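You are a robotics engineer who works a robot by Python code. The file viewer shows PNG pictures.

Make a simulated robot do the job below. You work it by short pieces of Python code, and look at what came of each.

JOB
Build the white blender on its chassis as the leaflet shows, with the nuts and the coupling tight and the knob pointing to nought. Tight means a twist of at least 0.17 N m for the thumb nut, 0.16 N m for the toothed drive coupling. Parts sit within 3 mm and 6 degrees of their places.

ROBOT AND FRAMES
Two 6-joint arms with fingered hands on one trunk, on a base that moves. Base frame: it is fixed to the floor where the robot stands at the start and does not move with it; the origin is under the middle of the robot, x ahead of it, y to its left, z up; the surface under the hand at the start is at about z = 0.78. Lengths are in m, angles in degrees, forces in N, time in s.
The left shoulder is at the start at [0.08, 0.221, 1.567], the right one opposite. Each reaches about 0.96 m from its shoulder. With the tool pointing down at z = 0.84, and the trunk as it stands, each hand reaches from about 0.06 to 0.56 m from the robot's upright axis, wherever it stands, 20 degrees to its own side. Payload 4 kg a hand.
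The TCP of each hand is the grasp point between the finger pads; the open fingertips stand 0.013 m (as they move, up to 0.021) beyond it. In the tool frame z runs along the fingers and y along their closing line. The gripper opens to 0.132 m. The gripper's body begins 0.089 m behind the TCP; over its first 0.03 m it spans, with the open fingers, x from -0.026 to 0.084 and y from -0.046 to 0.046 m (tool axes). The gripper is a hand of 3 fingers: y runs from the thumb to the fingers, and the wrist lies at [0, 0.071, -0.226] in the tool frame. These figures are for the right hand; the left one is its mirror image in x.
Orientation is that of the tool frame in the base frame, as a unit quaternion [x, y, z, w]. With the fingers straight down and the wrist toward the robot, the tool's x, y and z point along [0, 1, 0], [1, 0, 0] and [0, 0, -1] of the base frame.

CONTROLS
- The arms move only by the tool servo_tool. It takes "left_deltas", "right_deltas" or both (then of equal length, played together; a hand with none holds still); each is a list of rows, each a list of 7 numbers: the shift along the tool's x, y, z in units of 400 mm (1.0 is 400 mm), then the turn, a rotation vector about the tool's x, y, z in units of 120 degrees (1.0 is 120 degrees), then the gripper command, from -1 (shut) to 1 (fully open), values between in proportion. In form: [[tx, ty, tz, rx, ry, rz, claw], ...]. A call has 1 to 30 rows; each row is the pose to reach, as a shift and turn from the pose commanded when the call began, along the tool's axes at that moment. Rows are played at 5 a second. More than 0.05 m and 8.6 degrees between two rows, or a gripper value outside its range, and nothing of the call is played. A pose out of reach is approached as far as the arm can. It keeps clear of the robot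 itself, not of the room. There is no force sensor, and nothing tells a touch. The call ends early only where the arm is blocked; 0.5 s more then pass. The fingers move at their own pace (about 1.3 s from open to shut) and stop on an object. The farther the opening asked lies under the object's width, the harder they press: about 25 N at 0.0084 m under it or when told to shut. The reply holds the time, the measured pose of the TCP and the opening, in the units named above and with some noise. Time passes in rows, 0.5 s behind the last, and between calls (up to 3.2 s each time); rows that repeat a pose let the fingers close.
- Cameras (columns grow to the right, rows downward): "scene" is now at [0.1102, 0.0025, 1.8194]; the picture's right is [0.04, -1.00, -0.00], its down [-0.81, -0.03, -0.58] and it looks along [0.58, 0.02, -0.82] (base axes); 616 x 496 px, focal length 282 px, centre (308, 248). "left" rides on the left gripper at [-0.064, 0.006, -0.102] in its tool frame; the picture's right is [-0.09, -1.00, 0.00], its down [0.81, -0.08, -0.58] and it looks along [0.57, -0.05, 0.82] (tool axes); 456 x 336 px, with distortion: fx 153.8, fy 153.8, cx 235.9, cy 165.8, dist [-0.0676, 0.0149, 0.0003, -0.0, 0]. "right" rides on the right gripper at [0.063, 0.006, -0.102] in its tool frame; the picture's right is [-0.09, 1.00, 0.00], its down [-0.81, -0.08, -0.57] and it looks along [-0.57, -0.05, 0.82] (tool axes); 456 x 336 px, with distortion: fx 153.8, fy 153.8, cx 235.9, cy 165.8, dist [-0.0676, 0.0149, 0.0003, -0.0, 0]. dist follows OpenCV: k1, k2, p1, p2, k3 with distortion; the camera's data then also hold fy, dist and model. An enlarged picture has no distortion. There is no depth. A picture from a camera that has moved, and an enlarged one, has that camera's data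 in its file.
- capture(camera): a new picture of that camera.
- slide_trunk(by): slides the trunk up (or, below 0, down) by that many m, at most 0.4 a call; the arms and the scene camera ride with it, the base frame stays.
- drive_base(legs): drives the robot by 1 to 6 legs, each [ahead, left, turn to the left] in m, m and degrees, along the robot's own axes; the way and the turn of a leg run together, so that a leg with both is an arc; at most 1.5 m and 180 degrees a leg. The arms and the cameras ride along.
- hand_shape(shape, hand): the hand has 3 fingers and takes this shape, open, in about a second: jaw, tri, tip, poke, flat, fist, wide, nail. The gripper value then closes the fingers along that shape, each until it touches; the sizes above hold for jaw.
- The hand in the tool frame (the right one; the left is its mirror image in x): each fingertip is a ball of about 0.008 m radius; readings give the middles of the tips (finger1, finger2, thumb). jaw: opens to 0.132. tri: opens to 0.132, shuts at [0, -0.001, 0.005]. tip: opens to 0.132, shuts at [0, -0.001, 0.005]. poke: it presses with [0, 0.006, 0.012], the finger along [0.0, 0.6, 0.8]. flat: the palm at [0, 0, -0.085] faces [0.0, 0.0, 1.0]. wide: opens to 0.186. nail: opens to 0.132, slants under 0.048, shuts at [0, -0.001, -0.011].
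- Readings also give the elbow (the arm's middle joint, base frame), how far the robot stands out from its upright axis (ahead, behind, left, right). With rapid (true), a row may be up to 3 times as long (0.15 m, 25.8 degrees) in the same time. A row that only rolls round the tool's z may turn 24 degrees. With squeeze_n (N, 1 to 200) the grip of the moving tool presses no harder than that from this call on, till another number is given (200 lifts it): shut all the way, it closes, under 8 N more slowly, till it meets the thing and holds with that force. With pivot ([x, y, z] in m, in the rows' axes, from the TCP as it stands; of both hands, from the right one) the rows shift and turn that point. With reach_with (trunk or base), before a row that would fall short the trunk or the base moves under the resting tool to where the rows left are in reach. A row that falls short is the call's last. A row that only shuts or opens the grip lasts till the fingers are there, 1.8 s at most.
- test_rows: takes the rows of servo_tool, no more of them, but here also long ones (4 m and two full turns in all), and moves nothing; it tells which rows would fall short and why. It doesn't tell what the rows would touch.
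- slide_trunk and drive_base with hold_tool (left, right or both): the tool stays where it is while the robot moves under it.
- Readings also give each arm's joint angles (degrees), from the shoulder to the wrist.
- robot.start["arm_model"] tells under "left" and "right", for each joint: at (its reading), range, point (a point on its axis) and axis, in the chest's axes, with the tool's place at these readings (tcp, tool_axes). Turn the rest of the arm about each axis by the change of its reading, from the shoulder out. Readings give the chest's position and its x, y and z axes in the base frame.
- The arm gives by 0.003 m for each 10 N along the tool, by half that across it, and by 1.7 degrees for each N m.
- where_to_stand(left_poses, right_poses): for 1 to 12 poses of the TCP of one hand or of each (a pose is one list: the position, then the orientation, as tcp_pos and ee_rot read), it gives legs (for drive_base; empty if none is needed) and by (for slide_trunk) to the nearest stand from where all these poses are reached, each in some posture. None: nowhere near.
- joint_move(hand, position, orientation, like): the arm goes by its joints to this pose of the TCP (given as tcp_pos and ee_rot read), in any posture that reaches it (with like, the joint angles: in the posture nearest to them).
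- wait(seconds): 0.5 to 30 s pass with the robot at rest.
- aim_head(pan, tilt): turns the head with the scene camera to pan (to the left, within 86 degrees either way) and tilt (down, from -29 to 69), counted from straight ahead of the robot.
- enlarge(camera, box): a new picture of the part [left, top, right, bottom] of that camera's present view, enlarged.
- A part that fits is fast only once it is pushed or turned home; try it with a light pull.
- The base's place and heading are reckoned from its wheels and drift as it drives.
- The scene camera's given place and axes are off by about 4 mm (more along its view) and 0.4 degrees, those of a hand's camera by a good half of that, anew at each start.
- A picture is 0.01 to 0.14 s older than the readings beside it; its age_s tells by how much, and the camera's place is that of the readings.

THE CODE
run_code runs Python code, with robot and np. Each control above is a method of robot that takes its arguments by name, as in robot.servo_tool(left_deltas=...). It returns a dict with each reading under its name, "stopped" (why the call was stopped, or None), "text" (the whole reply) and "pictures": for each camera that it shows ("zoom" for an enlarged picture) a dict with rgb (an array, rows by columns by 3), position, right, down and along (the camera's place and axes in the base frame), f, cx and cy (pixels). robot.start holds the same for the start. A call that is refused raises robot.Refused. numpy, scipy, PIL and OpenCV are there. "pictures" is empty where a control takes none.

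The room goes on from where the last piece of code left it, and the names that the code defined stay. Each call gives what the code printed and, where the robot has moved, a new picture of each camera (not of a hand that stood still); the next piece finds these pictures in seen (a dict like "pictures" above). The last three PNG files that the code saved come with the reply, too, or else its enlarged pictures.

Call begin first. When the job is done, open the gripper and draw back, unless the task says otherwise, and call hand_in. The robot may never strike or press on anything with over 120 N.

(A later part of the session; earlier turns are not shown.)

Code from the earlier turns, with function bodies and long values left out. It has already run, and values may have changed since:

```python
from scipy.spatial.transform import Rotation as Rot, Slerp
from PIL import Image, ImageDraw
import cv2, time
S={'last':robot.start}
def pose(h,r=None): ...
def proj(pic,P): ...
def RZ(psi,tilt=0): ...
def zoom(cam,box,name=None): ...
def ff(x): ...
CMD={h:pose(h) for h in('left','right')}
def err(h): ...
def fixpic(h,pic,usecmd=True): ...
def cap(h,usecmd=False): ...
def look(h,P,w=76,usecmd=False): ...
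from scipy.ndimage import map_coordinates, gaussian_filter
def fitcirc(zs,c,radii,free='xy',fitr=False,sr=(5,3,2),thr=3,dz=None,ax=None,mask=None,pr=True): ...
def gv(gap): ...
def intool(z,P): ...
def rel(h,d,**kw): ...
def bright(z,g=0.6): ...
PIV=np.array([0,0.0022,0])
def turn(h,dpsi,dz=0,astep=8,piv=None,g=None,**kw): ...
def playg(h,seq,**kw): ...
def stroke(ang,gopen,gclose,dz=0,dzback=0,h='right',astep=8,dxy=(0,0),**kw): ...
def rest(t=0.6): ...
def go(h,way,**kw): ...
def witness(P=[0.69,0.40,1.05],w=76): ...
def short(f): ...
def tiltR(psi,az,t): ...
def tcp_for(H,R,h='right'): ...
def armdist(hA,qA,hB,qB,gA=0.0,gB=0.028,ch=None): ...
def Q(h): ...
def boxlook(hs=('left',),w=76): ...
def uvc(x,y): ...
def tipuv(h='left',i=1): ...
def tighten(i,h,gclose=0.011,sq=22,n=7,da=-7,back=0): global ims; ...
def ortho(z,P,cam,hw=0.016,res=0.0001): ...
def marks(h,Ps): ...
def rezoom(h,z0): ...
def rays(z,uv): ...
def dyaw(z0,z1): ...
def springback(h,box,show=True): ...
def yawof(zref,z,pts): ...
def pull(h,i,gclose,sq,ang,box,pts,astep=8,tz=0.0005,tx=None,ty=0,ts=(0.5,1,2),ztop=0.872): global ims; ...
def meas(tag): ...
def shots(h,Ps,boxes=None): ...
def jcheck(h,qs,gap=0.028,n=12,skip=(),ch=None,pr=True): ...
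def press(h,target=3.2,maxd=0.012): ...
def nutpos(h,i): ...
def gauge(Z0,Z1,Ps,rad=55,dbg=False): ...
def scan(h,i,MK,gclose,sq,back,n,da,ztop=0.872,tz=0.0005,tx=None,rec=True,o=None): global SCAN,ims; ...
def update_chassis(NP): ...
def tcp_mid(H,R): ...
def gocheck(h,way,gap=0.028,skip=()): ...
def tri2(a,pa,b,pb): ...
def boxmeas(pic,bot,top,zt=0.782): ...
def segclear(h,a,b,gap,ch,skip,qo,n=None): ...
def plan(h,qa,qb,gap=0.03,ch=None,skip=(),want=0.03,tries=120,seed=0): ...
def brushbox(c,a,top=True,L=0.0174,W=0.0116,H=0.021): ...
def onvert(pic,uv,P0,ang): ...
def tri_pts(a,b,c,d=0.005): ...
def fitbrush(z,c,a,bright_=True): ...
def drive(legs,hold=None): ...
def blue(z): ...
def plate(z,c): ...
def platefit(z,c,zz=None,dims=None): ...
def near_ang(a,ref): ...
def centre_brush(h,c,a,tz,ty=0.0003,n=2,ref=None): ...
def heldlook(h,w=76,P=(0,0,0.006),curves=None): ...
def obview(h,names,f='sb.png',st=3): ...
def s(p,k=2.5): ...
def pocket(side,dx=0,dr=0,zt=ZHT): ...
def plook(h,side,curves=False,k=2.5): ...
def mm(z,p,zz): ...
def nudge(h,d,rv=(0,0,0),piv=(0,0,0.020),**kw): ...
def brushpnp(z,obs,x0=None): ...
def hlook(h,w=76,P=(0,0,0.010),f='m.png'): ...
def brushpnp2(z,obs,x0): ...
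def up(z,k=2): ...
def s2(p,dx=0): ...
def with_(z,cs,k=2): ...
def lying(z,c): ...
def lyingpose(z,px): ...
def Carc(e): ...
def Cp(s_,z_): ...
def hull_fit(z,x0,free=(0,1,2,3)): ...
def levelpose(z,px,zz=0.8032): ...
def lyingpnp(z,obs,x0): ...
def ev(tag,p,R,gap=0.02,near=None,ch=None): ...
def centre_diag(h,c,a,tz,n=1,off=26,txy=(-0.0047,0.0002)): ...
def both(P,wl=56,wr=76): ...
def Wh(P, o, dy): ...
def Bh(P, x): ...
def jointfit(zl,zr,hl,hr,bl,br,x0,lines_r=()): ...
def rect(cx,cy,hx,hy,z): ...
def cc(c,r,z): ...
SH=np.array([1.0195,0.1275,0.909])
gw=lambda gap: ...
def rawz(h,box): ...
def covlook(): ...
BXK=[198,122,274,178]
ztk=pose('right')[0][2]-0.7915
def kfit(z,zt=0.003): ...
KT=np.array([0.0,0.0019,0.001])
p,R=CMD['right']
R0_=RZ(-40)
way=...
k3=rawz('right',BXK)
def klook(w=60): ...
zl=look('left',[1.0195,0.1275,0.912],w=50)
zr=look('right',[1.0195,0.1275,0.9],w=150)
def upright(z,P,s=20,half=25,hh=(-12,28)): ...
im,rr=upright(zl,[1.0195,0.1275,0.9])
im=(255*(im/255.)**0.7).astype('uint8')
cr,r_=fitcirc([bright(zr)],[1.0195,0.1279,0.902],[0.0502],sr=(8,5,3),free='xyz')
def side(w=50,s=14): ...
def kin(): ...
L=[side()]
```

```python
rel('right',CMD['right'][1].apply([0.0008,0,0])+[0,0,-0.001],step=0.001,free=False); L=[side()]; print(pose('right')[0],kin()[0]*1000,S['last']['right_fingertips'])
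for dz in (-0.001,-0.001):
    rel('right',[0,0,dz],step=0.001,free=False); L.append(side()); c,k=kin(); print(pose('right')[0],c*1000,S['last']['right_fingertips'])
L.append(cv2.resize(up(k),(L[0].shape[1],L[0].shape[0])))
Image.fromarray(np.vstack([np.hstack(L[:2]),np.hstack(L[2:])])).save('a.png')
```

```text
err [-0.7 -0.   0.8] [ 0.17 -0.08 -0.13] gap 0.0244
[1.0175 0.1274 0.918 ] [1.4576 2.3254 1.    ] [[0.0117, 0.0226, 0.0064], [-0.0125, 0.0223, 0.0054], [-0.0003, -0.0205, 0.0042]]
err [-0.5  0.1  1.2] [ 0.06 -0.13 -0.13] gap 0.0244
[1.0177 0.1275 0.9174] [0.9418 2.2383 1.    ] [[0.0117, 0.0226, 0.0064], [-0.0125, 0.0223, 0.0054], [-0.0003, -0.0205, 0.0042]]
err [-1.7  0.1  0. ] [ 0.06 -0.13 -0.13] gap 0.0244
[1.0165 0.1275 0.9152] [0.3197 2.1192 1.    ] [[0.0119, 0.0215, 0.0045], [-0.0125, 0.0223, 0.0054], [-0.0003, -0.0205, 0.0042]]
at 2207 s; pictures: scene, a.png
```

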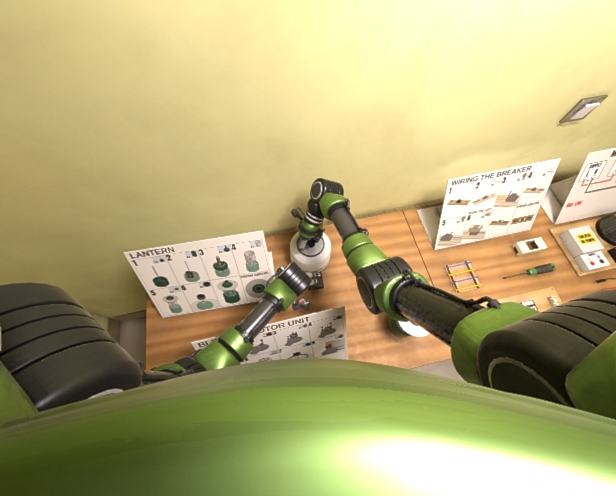

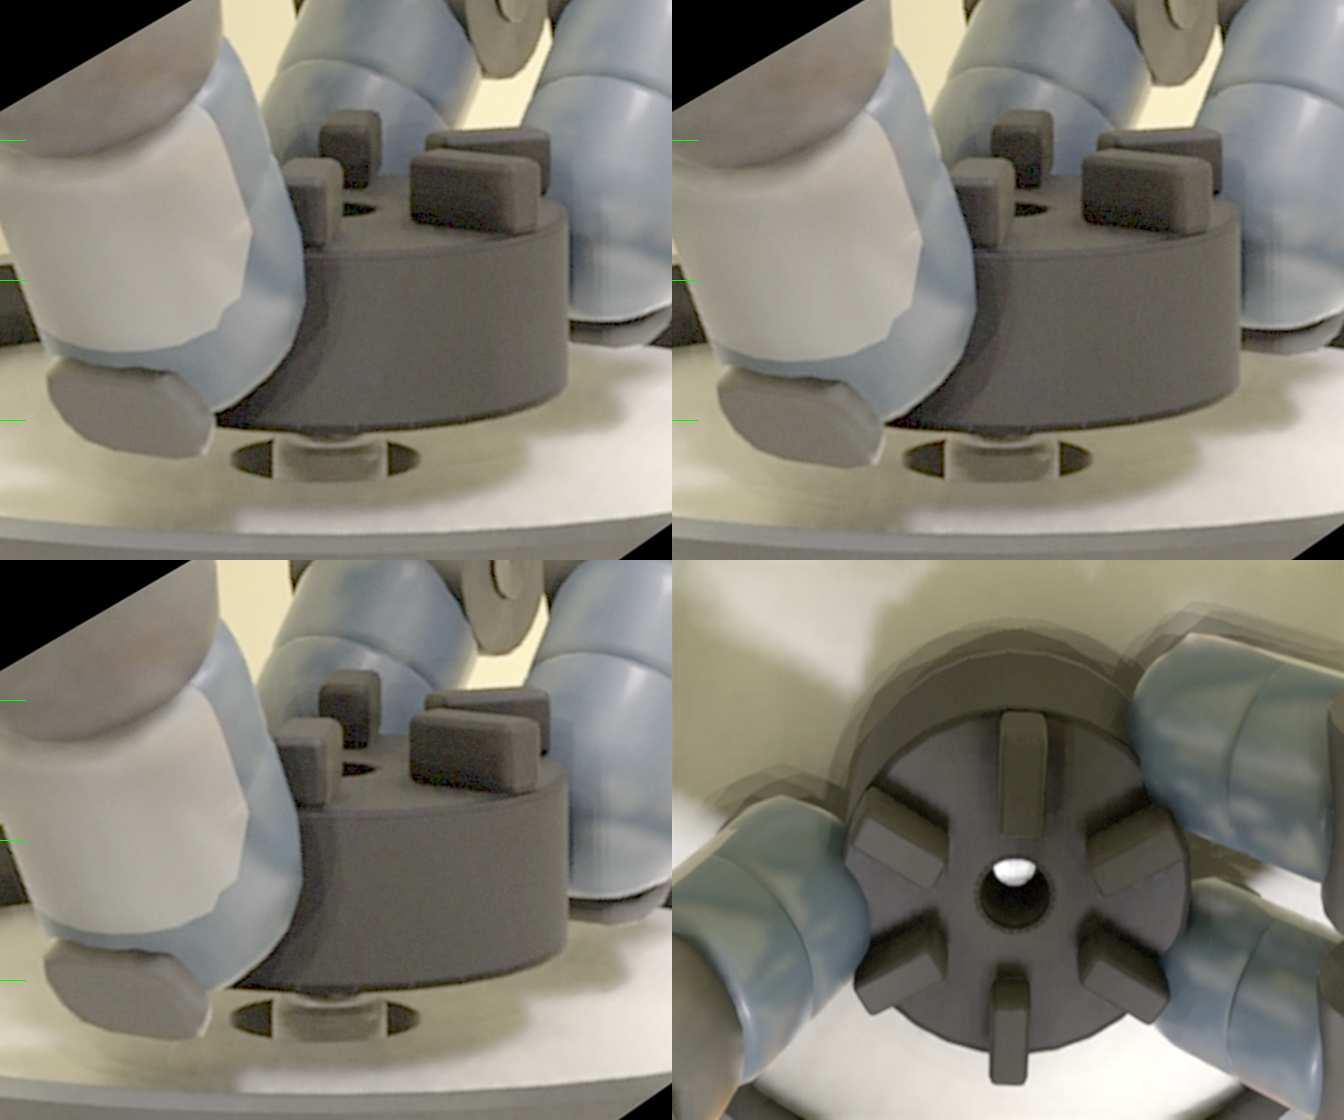

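```python
PIV_N=PIV.copy() if hasattr(PIV,'copy') else PIV
PIV=np.array([0.0008,0.0021,0])
p,R=CMD['right']; gocheck('right',[(p,RZ(-90)),(p,RZ(-140))],0.04,skip=('cover','shaft'))
A=side(s=20); 
turn('right',-48,-0.00013); rest(0.5); B=side(s=20); print(err('right'),S['last']['right_fingertips'],kin()[0]*1000)
turn('right',-48,-0.00013); rest(0.5); C=side(s=20); c,k=kin(); print(err('right'),S['last']['right_fingertips'],c*1000,Q('right'))
Image.fromarray(np.vstack([np.hstack([A,B]),np.hstack([C,cv2.resize(up(k),(A.shape[1],A.shape[0]))])])).save('a.png')
```

```text
room (0.019, 'brushes', 'hand0') other arm (np.float64(0.05), 'fore', 'hand19') [-24.   6.   0.  78.  14. -47. 158.]
(array([-1.5,  1.3,  1.3]), array([-0.2 ,  0.07,  0.13])) [[0.0119, 0.0215, 0.0045], [-0.0129, 0.0215, 0.0047], [-0.0003, -0.0205, 0.0042]] [0.2469 2.1056 1.    ]
(array([-1.1, -0. ,  0.6]), array([-0.24,  0.16,  0.28])) [[0.0126, 0.0226, 0.0064], [-0.0129, 0.0215, 0.0047], [0.0006, -0.0214, 0.0048]] [0.6933 1.8278 1.    ] [-23.8   6.4   0.   78.2  17.3 -47.9 152.2]
at 2212 s; pictures: scene, right, a.png
```

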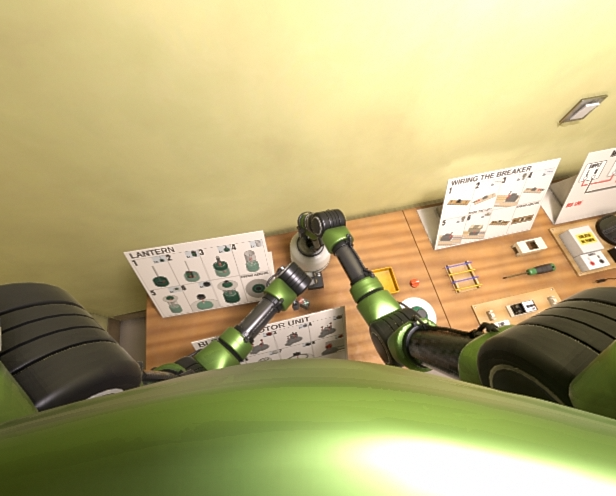

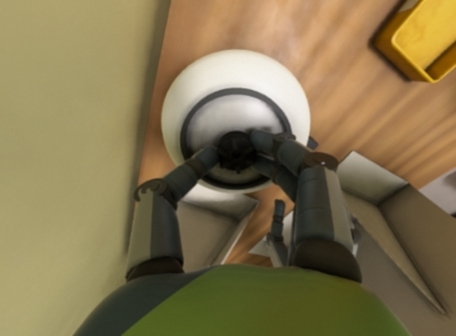

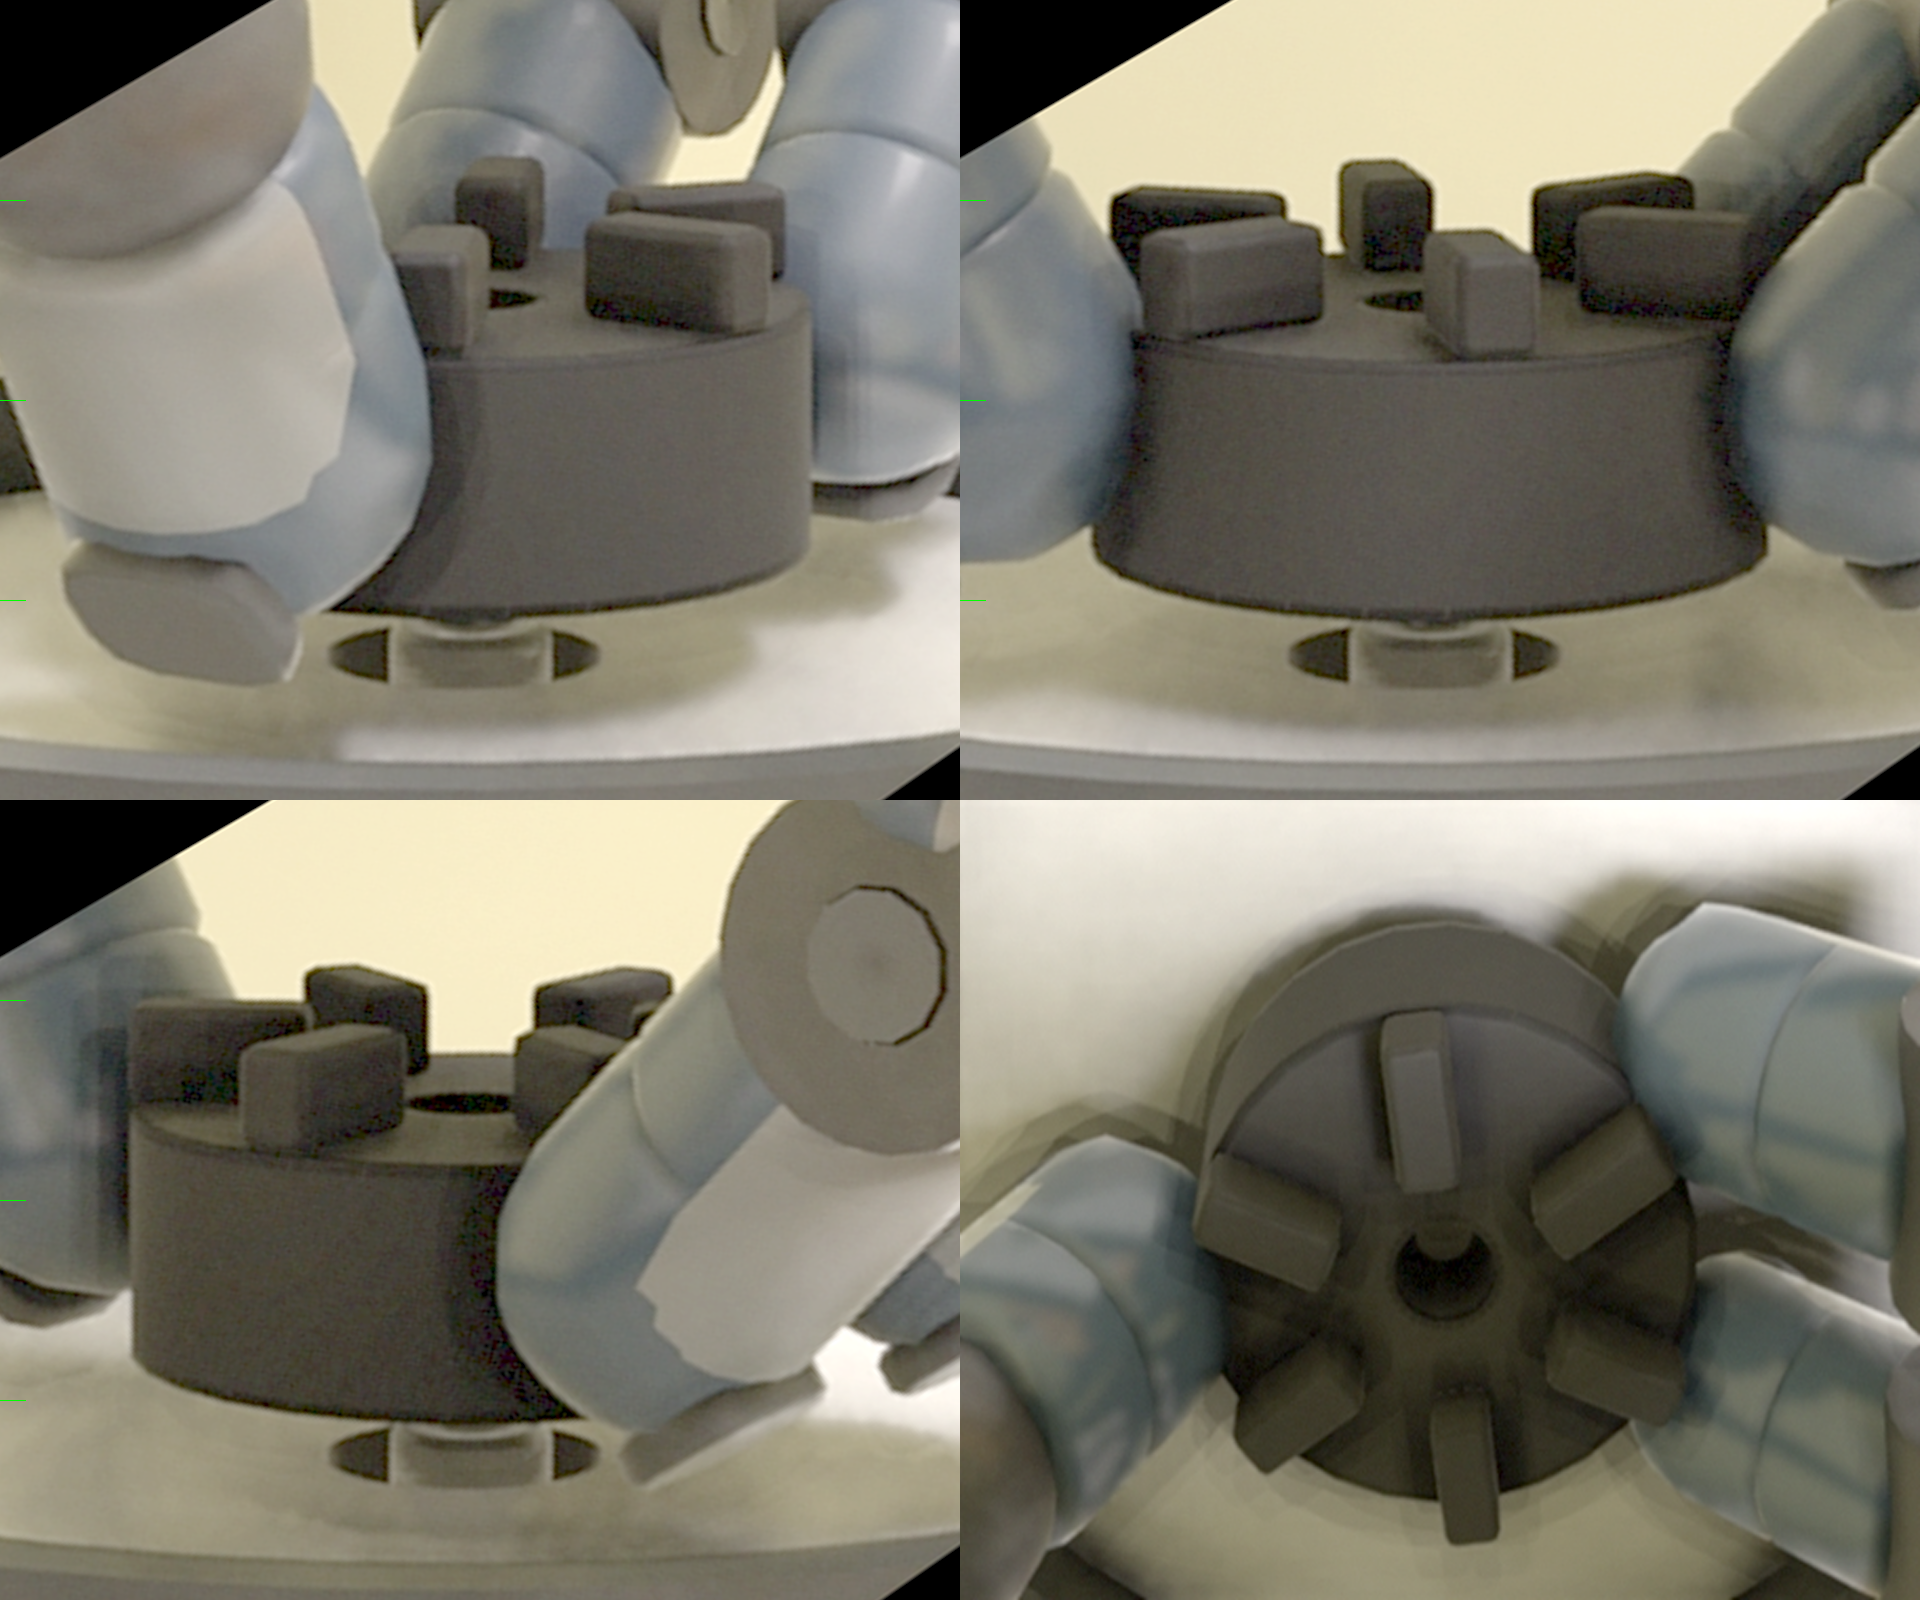

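```python
def kz():
    "height of the coupling's near bottom edge, in the rectified left picture"
    im=side(s=20); g=cv2.GaussianBlur(im.astype('float32').mean(2),(0,0),1.5); col=g[540:760,270:310].mean(1); d=np.diff(col); return 540+int(np.argmax(d)),im
def boxpic(): return cv2.cvtColor(zoom('left',[225,25,301,81])['rgb'].astype('uint8'),cv2.COLOR_RGB2GRAY).astype('float32')
def boxshift(a,b): return np.round(cv2.phaseCorrelate(cv2.GaussianBlur(a,(0,0),1.5),cv2.GaussianBlur(b,(0,0),1.5),cv2.createHanningWindow(a.shape[::-1],cv2.CV_32F))[0],1)
BP0=boxpic(); Image.fromarray(BP0.astype('uint8')).save('b.png')
print(kz()[0]); L=[]; NS=1
for k in range(3):
    r=stroke(-96,0.040,0.027,dz=-0.00026); rest(0.5); NS+=1; y,im=kz(); c,kk=kin(); print(NS,y,c*1000,err('right')[0],S['last']['right_fingertips'],boxshift(BP0,boxpic())); L.append(im)
L.append(cv2.resize(up(kk),(960,800)))
Image.fromarray(np.vstack([np.hstack(L[:2]),np.hstack(L[2:])])).resize((1200,1000)).save('a.png')
```

```text
612
2 618 [-0.307   2.1569  1.    ] [-0.6  1.5 -0.4] [[0.0118, 0.0216, 0.0051], [-0.0119, 0.0231, 0.0053], [0.0001, -0.0215, 0.0059]] [0.7 0.5]
3 623 [0.6341 1.7784 1.    ] [-0.8  0.7  0.6] [[0.012, 0.0209, 0.0049], [-0.0123, 0.0209, 0.0056], [0.0002, -0.0232, 0.004]] [3.7 1.3]
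4 628 [0.2713 1.8192 1.    ] [-0.7 -0.8 -0.1] [[0.0119, 0.0228, 0.0053], [-0.0123, 0.0209, 0.0056], [-0.0005, -0.0219, 0.0045]] [0.9 1.3]
at 2239 s; pictures: scene, right, b.png, a.png
```

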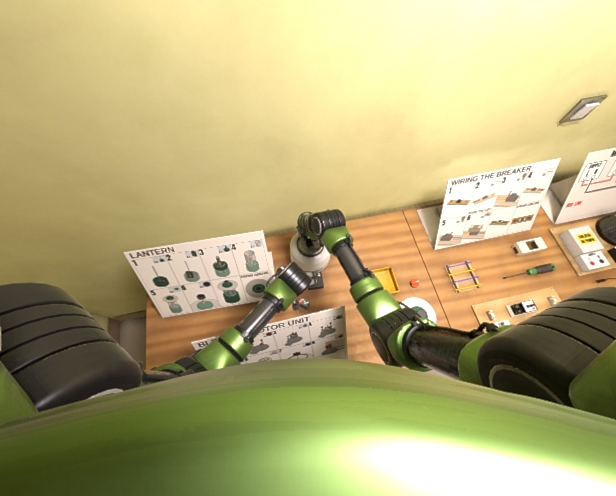

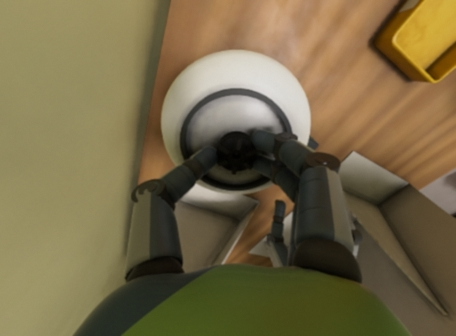

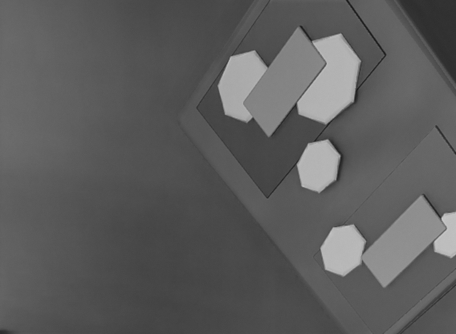

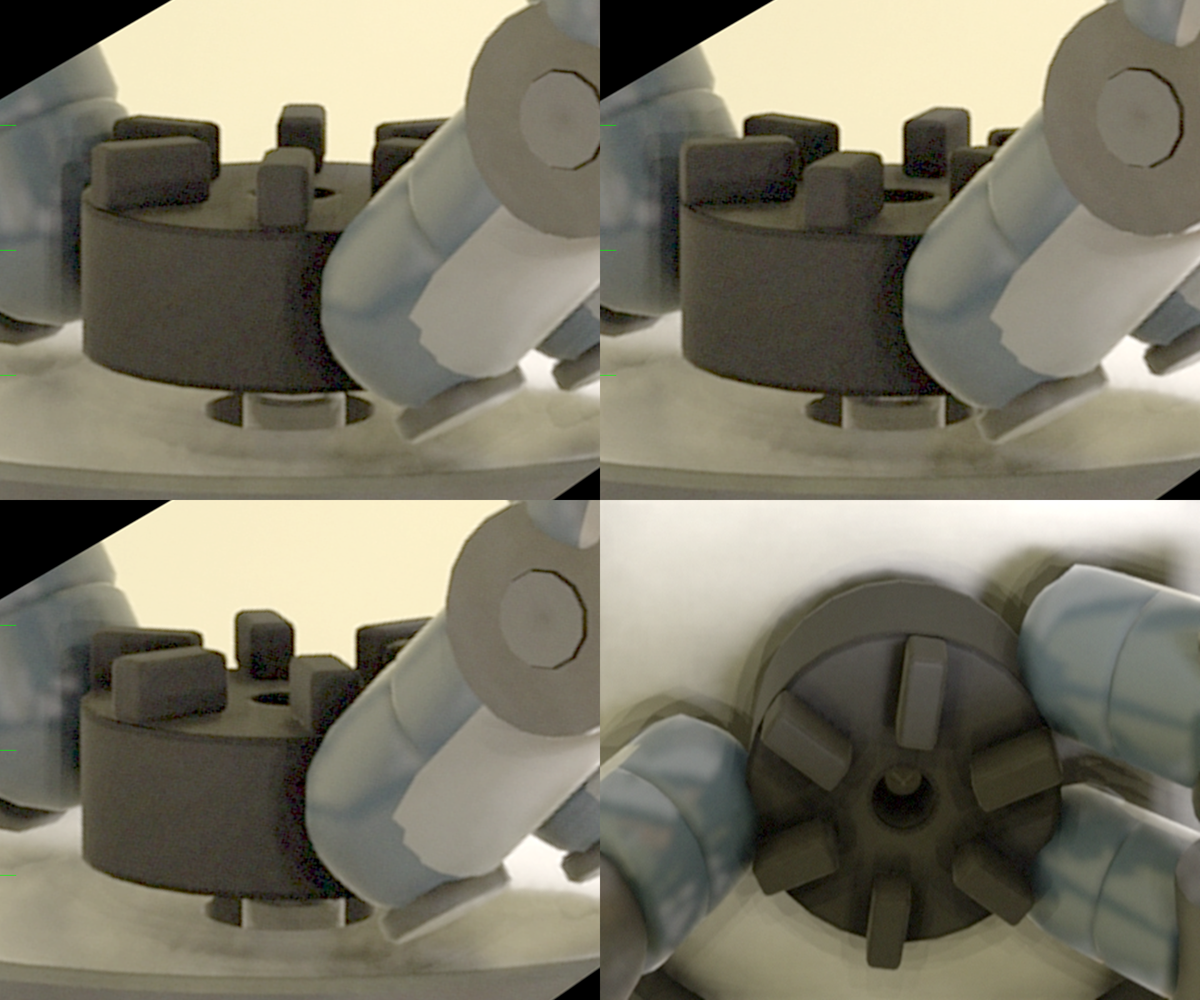

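```python
u,v=proj(cap('left'),np.array([[0.925,0.112,0.8096]]))[0]; BXB=[u-38,v-28,u+38,v+28]
def boxpic(): return cv2.cvtColor(zoom('left',BXB)['rgb'].astype('uint8'),cv2.COLOR_RGB2GRAY).astype('float32')
BP0=boxpic(); Image.fromarray(BP0.astype('uint8')).save('b.png'); L=[]; y0=kz()[0]
for k in range(5):
    r=stroke(-96,0.040,0.027,dz=-0.00026); rest(0.5); NS+=1; y,im=kz(); c,kk=kin(); bs=boxshift(BP0,boxpic()); print(NS,y,c*1000,err('right')[0],S['last']['right_fingertips'],bs); L.append(im)
    if np.abs(bs).max()>10 or y-y0<3: break
    y0=y
Image.fromarray(np.hstack([L[-1],cv2.resize(up(kk),(960,800))])).resize((1440,600)).save('a.png')
```

```text
5 633 [-0.1181  1.9085  1.    ] [-0.5 -0.6 -1.1] [[0.0117, 0.0207, 0.0048], [-0.0124, 0.0218, 0.005], [0.0, -0.0219, 0.0035]] [ 0.1 -0.1]
6 639 [-0.437   2.1645  1.    ] [-0.3 -1.2  0.4] [[0.0122, 0.023, 0.0062], [-0.0114, 0.0226, 0.0055], [-0.0005, -0.0226, 0.0038]] [-0.  -0.1]
7 645 [0.6387 2.5178 1.    ] [-1.7  1.2 -0.3] [[0.0123, 0.0224, 0.0052], [-0.0124, 0.0215, 0.0052], [-0.0001, -0.0209, 0.0025]] [-0.4 -0.5]
8 643 [-0.1517  1.7729  1.    ] [-1.1 -0.1 -2.5] [[0.0124, 0.0217, 0.005], [-0.0125, 0.0213, 0.0044], [0.0, -0.0226, 0.0033]] [1.  0.2]
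at 2276 s; pictures: scene, b.png, a.png
```

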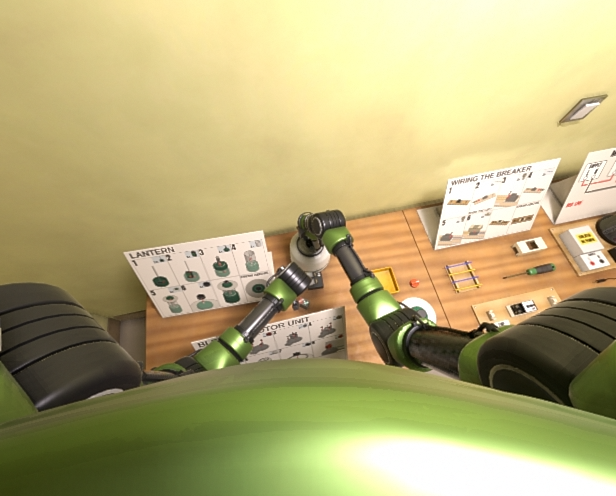

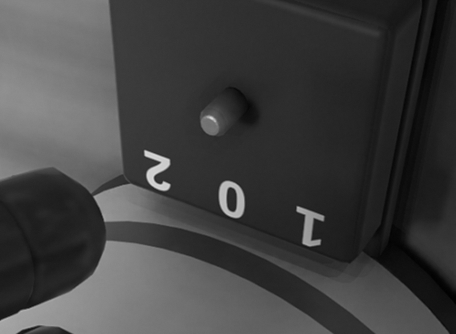

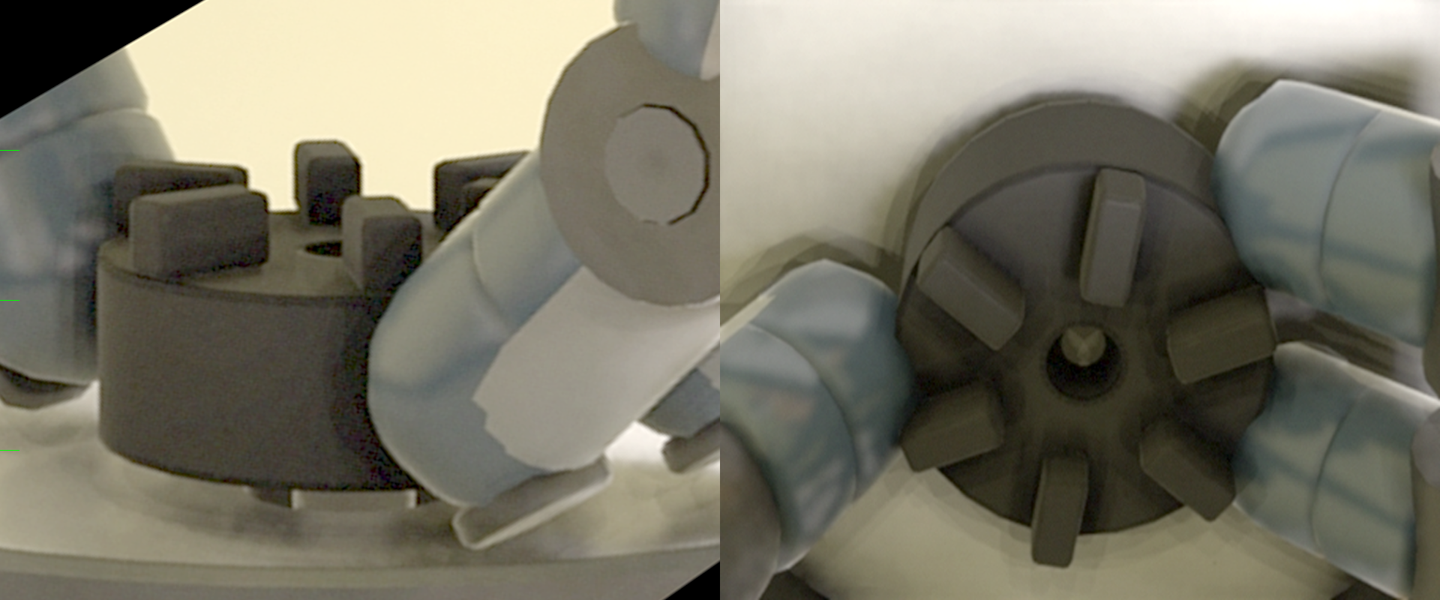

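```python
pic=cap('left'); u,v=proj(pic,np.array([[1.0195,0.1275,0.906]]))[0]; BXS=[u-22,v-16,u+22,v+16]; ZS0=fixpic('left',zoom('left',BXS),False)
def side2():
    z=dict(ZS0); z['rgb']=zoom('left',BXS)['rgb']; im,rr=upright(z,[1.0195,0.1275,0.9],s=20,half=24,hh=(-10,24)); return (255*(im/255.)**0.7).astype('uint8')
def kz2():
    im=side2(); g=cv2.GaussianBlur(im.astype('float32').mean(2),(0,0),1.5); d=np.diff(g[460:580,220:260].mean(1)); i=int(np.argmax(d)); i2=int(np.argmax(np.abs(np.diff(g[600:670,400:560].mean(1)))))
    return 460+i,600+i2,im
def kang(k=None):
    "tooth phase of the coupling in the tool frame, degrees mod 60"
    k=k or rawz('right',BXK); c=kfit(k,0.001); a=np.radians(np.arange(0,360,1.0)); g=cv2.GaussianBlur(k['rgb'].astype('float32').mean(2),(0,0),1.2); acc=0
    for r in (0.0095,0.011,0.0125,0.014):
        P=c+np.c_[r*np.cos(a),r*np.sin(a),a*0-0.005]; uv=proj(k,P); s=map_coordinates(g,[uv[:,1],uv[:,0]],order=1); s=np.log(s+3); acc=acc+(s*np.exp(6j*a)).sum()
    return round(np.degrees(np.angle(acc))/6,1),round(abs(acc))
def regrip(back,gopen=0.040,gclose=0.027,dz=0,**kw):
    p0,R0=CMD['right']; c=p0+R0.apply(PIV); n=max(1,int(np.ceil(abs(back)/8.4)))
    def P(a,f): R=Rot.from_euler('z',a,degrees=True)*R0; return (c+[0,0,dz*f]-R.apply(PIV),R)
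    seq=[(p0,R0,gv(gopen))]*2+[P(back*k/n,k/n)+(gv(gopen),) for k in range(1,n+1)]; seq+=[seq[-1]]+[P(back,1)+(gv(gclose),)]*4
    return playg('right',seq,**kw)
def wrap60(x): return (x+30)%60-30
def runstroke():
    global NS
    regrip(96); a0=kang(); NS+=1; out=[]
    for k in range(6):
        turn('right',-16,-0.000044); a=kang(); bs=boxshift(BP0,boxpic()); out.append((round(wrap60(a[0]-a0[0]),1),a[1],tuple(bs)))
        if np.abs(bs).max()>8 or abs(wrap60(a[0]-a0[0]))>12: print(NS,out,'STOP',k); return k
    print(NS,[o[0] for o in out],out[-1],kz2()[:2],err('right')[0]); return None
print(kz2()[:2],kang())
for j in range(3):
    kst=runstroke()
    if kst is not None: break
Image.fromarray(np.hstack([side2(),cv2.resize(up(rawz('right',BXK)),(925,680))])).save('a.png')
```

```text
(515, 663) (np.float64(18.5), 158)
9 [(np.float64(-7.6), 122, (np.float64(-0.5), np.float64(-0.7))), (np.float64(-2.0), 139, (np.float64(-0.0), np.float64(-0.4))), (np.float64(19.4), 146, (np.float64(-0.2), np.float64(-0.4)))] STOP 2
at 2285 s; pictures: scene, right, a.png
```

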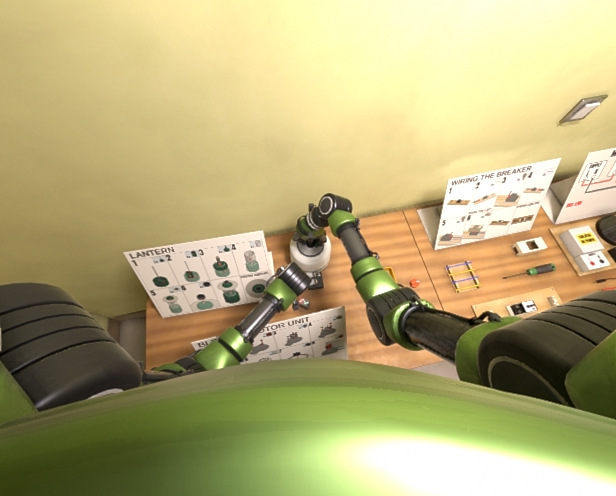

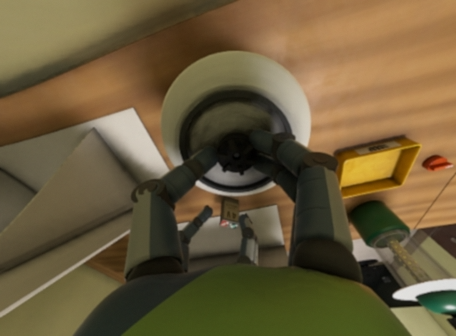

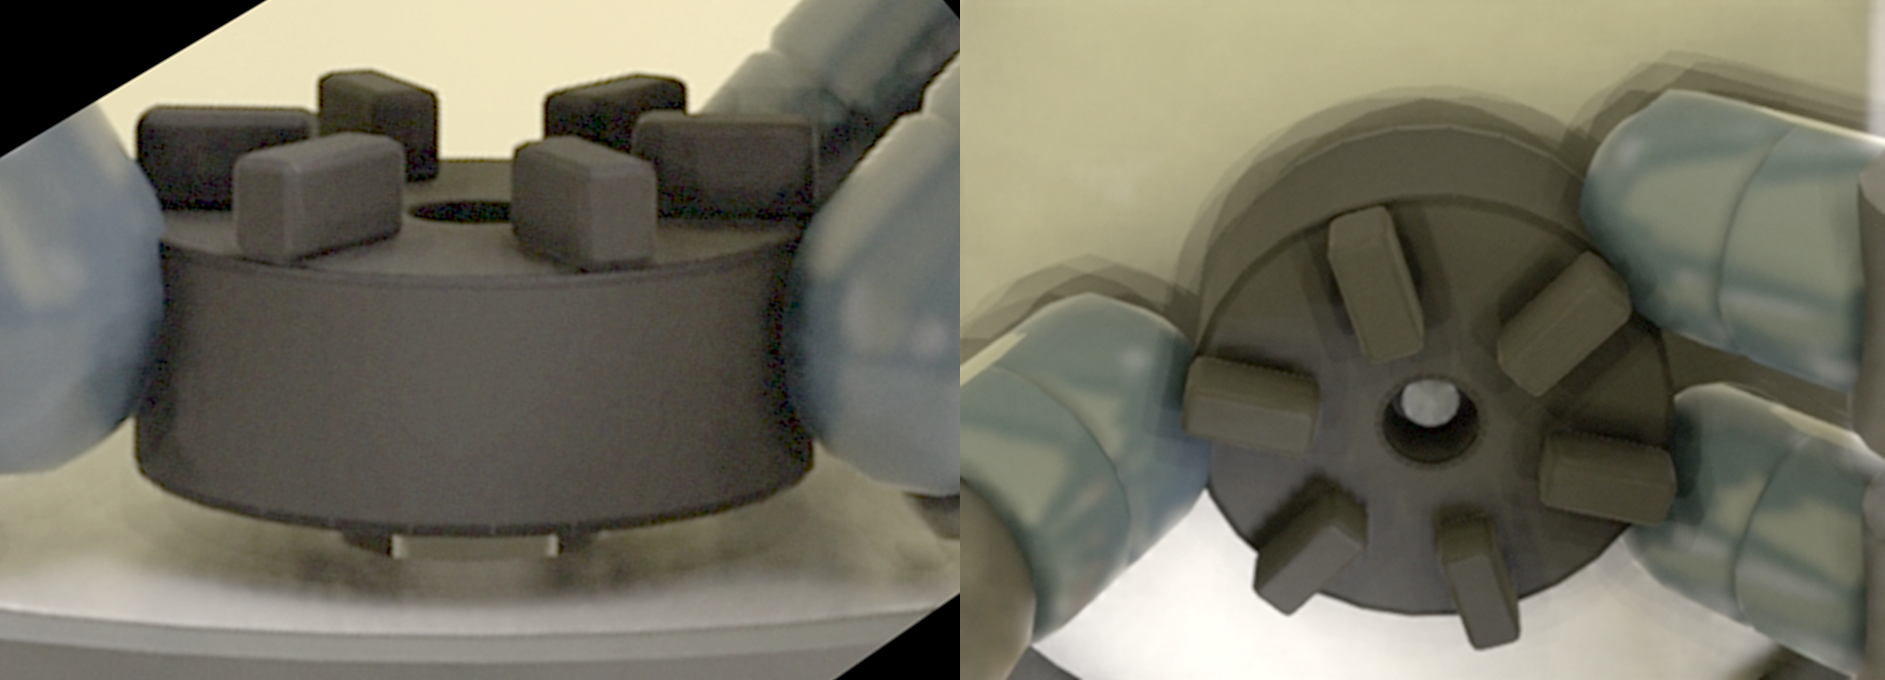

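```python
def teeth(c,a,zt=0.005,w=0.0019,r0=0.0075,r1=0.0162):
    out=[]
    for j in range(6):
        t=np.radians(a+60*j); u=np.array([np.cos(t),np.sin(t),0]); n=np.array([-u[1],u[0],0]); b=c+[0,0,-zt]
        out.append([b+u*r+n*s for r,s in [(r0,w),(r1,w),(r1,-w),(r0,-w),(r0,w)]])
    return out
def kang(k=None,show=False):
    k=k or rawz('right',BXK); c=kfit(k,0.0); g=np.log(cv2.GaussianBlur(k['rgb'].astype('float32').mean(2),(0,0),1.0)+4); gy,gx=np.gradient(g); sc=[]; A=np.arange(0,60,0.5)
    for a in A:
        s=0
        for T in teeth(c,a):
            uv=proj(k,np.array(T))
            for i in (0,2,3):
                t=np.linspace(0.1,0.9,12 if i!=3 else 5)[:,None]; P=uv[i]*(1-t)+uv[i+1]*t; d=uv[i+1]-uv[i]; n=np.array([-d[1],d[0]])/np.linalg.norm(d)
                s+=np.sqrt(np.abs((map_coordinates(gx,[P[:,1],P[:,0]],order=1)*n[0]+map_coordinates(gy,[P[:,1],P[:,0]],order=1)*n[1]).sum()))
        sc.append(s)
    sc=np.array(sc); from scipy.ndimage import gaussian_filter1d; sc=gaussian_filter1d(sc,4,mode='wrap'); a=A[sc.argmax()]
    return float(a),round(float(sc.max()/sc.mean()),2),with_(k,teeth(c,a),1)
L=[]; a=kang(); print(a[:2],kz2()[:2]); L.append(a[2])
for k in range(3):
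    turn('right',-16,-0.000044); a=kang(); print(a[:2],kz2()[:2],boxshift(BP0,boxpic()),err('right')); L.append(a[2])
Image.fromarray(np.vstack([np.hstack(L[:2]),np.hstack(L[2:])])).save('a.png')
```

```text
(48.5, 1.46) (515, 633)
(44.5, 1.45) (516, 663) [ 0.3 -0.3] (array([ 0.2, -0.7, -0.6]), array([0.29, 0.15, 0.52]))
(44.0, 1.37) (519, 662) [0.7 0.5] (array([-0. , -0.3, -0.7]), array([-0.21, -0.11,  0.17]))
(43.5, 1.42) (520, 662) [0.3 0.1] (array([-0.5, -0.8, -0.5]), array([-0.19,  0.27,  0.17]))
at 2288 s; pictures: scene, right, a.png
```

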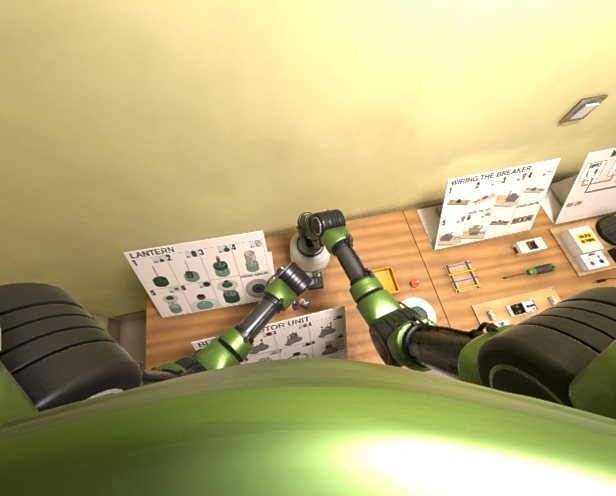

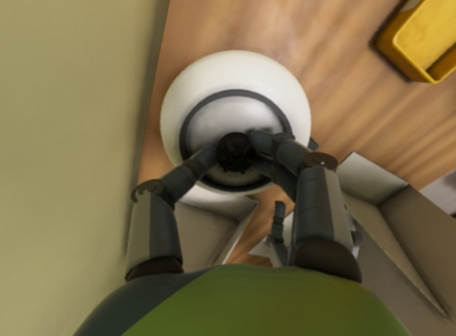

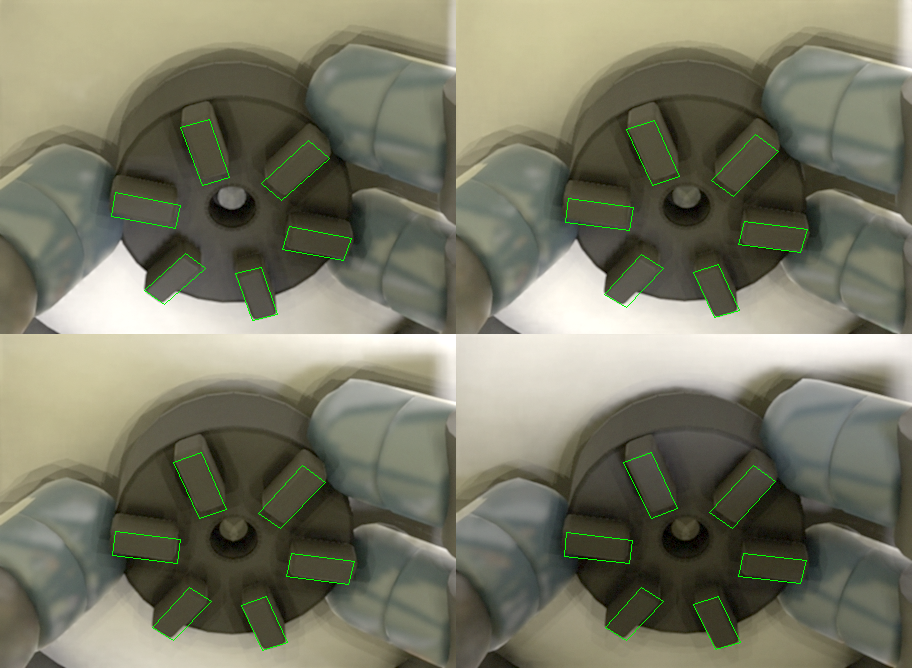

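```python
def runstroke():
    global NS,LK
    regrip(96); a0=kang(); NS+=1; out=[]; LK=[a0[2]]
    for k in range(6):
        turn('right',-16,-0.000044); a=kang(); LK.append(a[2]); bs=boxshift(BP0,boxpic()); out.append((round(wrap60(a[0]-a0[0]),1),tuple(float(x) for x in bs)))
        if np.abs(bs).max()>8 or abs(out[-1][0]-(out[-2][0] if k else 0))>9: print(NS,out,'STOP',k); return k
    print(NS,[o[0] for o in out],out[-1],kz2()[:2],err('right')[0]); return None
for j in range(4):
    kst=runstroke()
    if kst is not None: break
Image.fromarray(np.hstack([side2(),cv2.resize(up(rawz('right',BXK)),(925,680))])).save('a.png'); Image.fromarray(np.hstack(LK[-3:])).save('b.png')
```

```text
10 [-2.5, -2.5, -3.5, -4.5, -6.5, -7.5] (-7.5, (0.1, 0.0)) (526, 664) [-0.2 -0.5  0.3]
11 [-7.5, -10.0, -15.5, -20.5, -20.0, -20.0] (-20.0, (-0.2, 0.0)) (530, 663) [-2.1  0.6 -0.2]
12 [-2.0, -2.0, -3.0, -8.0, -11.5, -14.5] (-14.5, (-0.7, -0.6)) (531, 608) [-0.7 -0.9  0.8]
13 [-3.0, -4.5, -5.5, -5.5, -5.5, -6.0] (-6.0, (-0.8, -0.3)) (578, 614) [-0.  -0.3  0.5]
at 2336 s; pictures: scene, a.png, b.png
```

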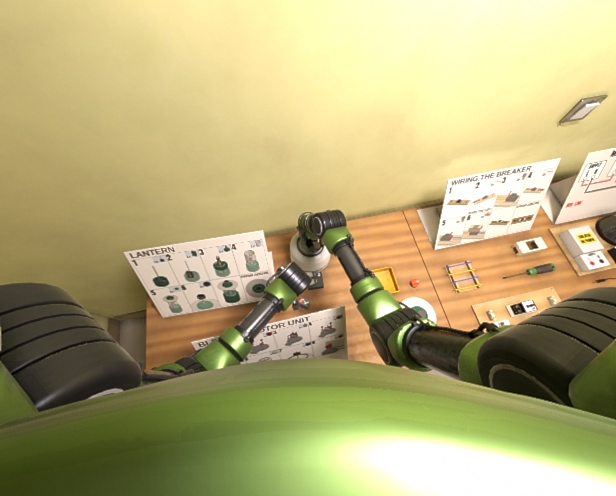

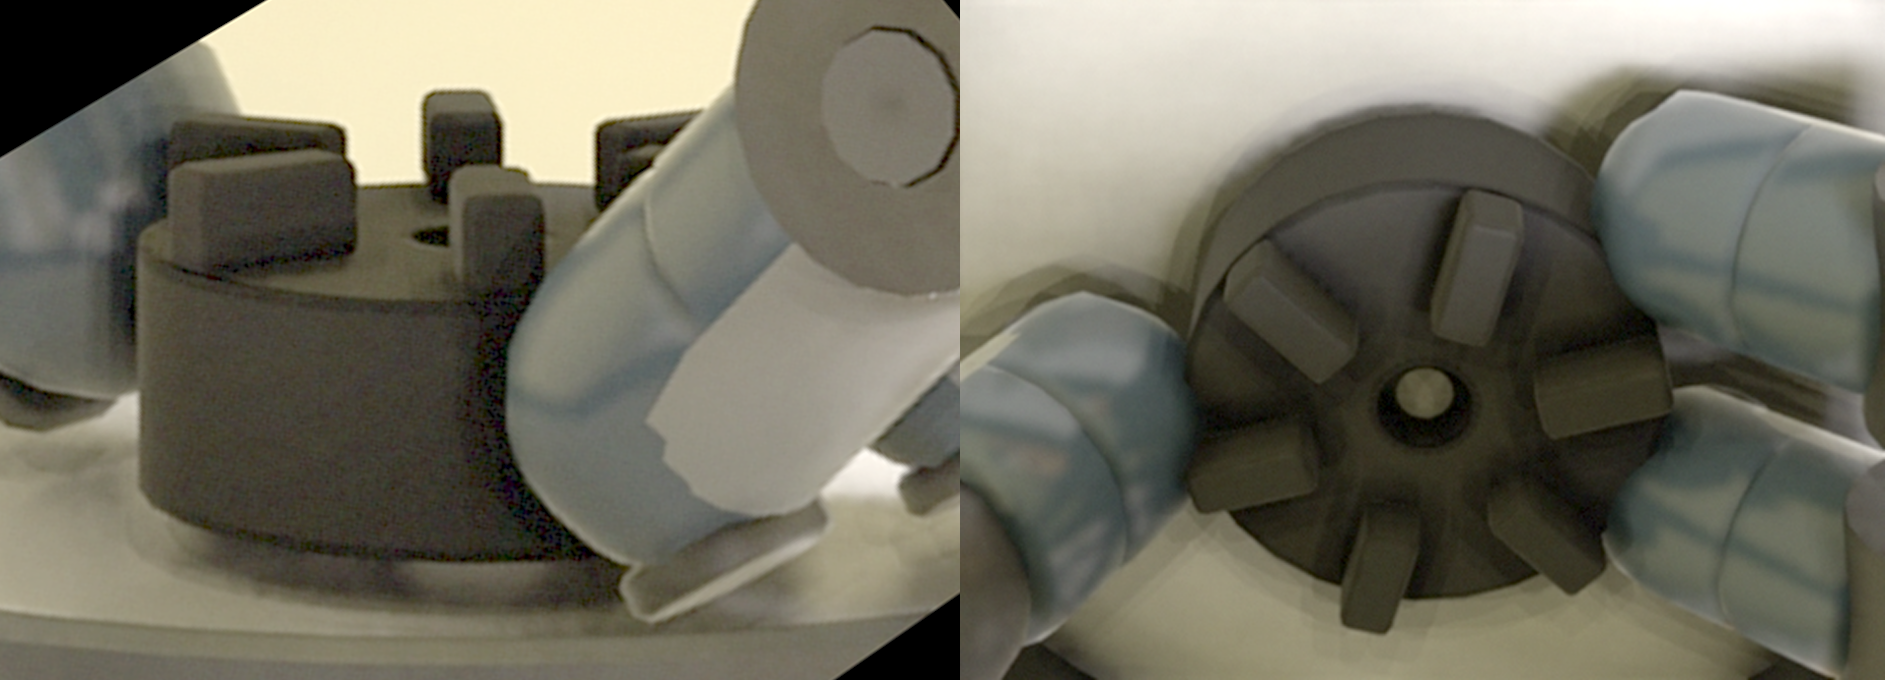

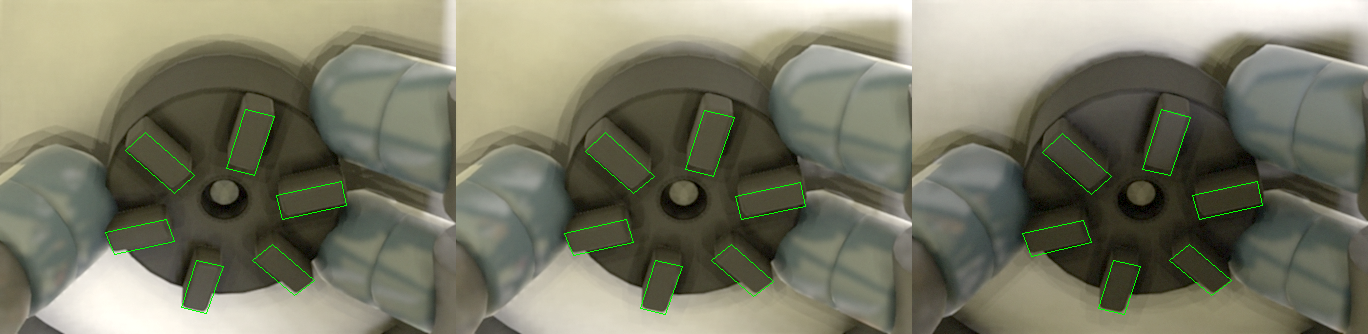

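```python
def runstroke(dz=0):
    global NS,LK
    regrip(96,dz=dz); a0=kang(); NS+=1; out=[]; LK=[a0[2]]
    for k in range(6):
        turn('right',-16); a=kang(); LK.append(a[2]); bs=boxshift(BP0,boxpic()); d=wrap60(a[0]-a0[0]); a0=a; out.append((round(d,1),tuple(float(x) for x in bs)))
        if np.abs(bs).max()>8 or abs(d)>9: print(NS,out,'STOP',k); return k
    print(NS,[o[0] for o in out],out[-1],pose('right')[0],err('right')[0]); return None
for j in range(3):
    kst=runstroke(0.0005 if j==0 else 0)
    if kst is not None: break
Image.fromarray(np.hstack([side2(),cv2.resize(up(rawz('right',BXK)),(925,680))])).save('a.png'); Image.fromarray(np.hstack(LK[-3:])).save('b.png')
```

```text
14 [-8.5, -5.0, -2.0, -0.5, -1.0, -1.0] (-1.0, (-0.3, -0.0)) [1.0197 0.1281 0.9138] [-1.6 -0.6  1.5]
15 [-1.5, 0.0, 0.0, -5.5, -1.5, -2.0] (-2.0, (-1.4, -0.8)) [1.0195 0.1282 0.9125] [-1.8 -0.5  0.2]
16 [(10.5, (-1.0, -0.9))] STOP 0
at 2366 s; pictures: scene, right, a.png, b.png
```

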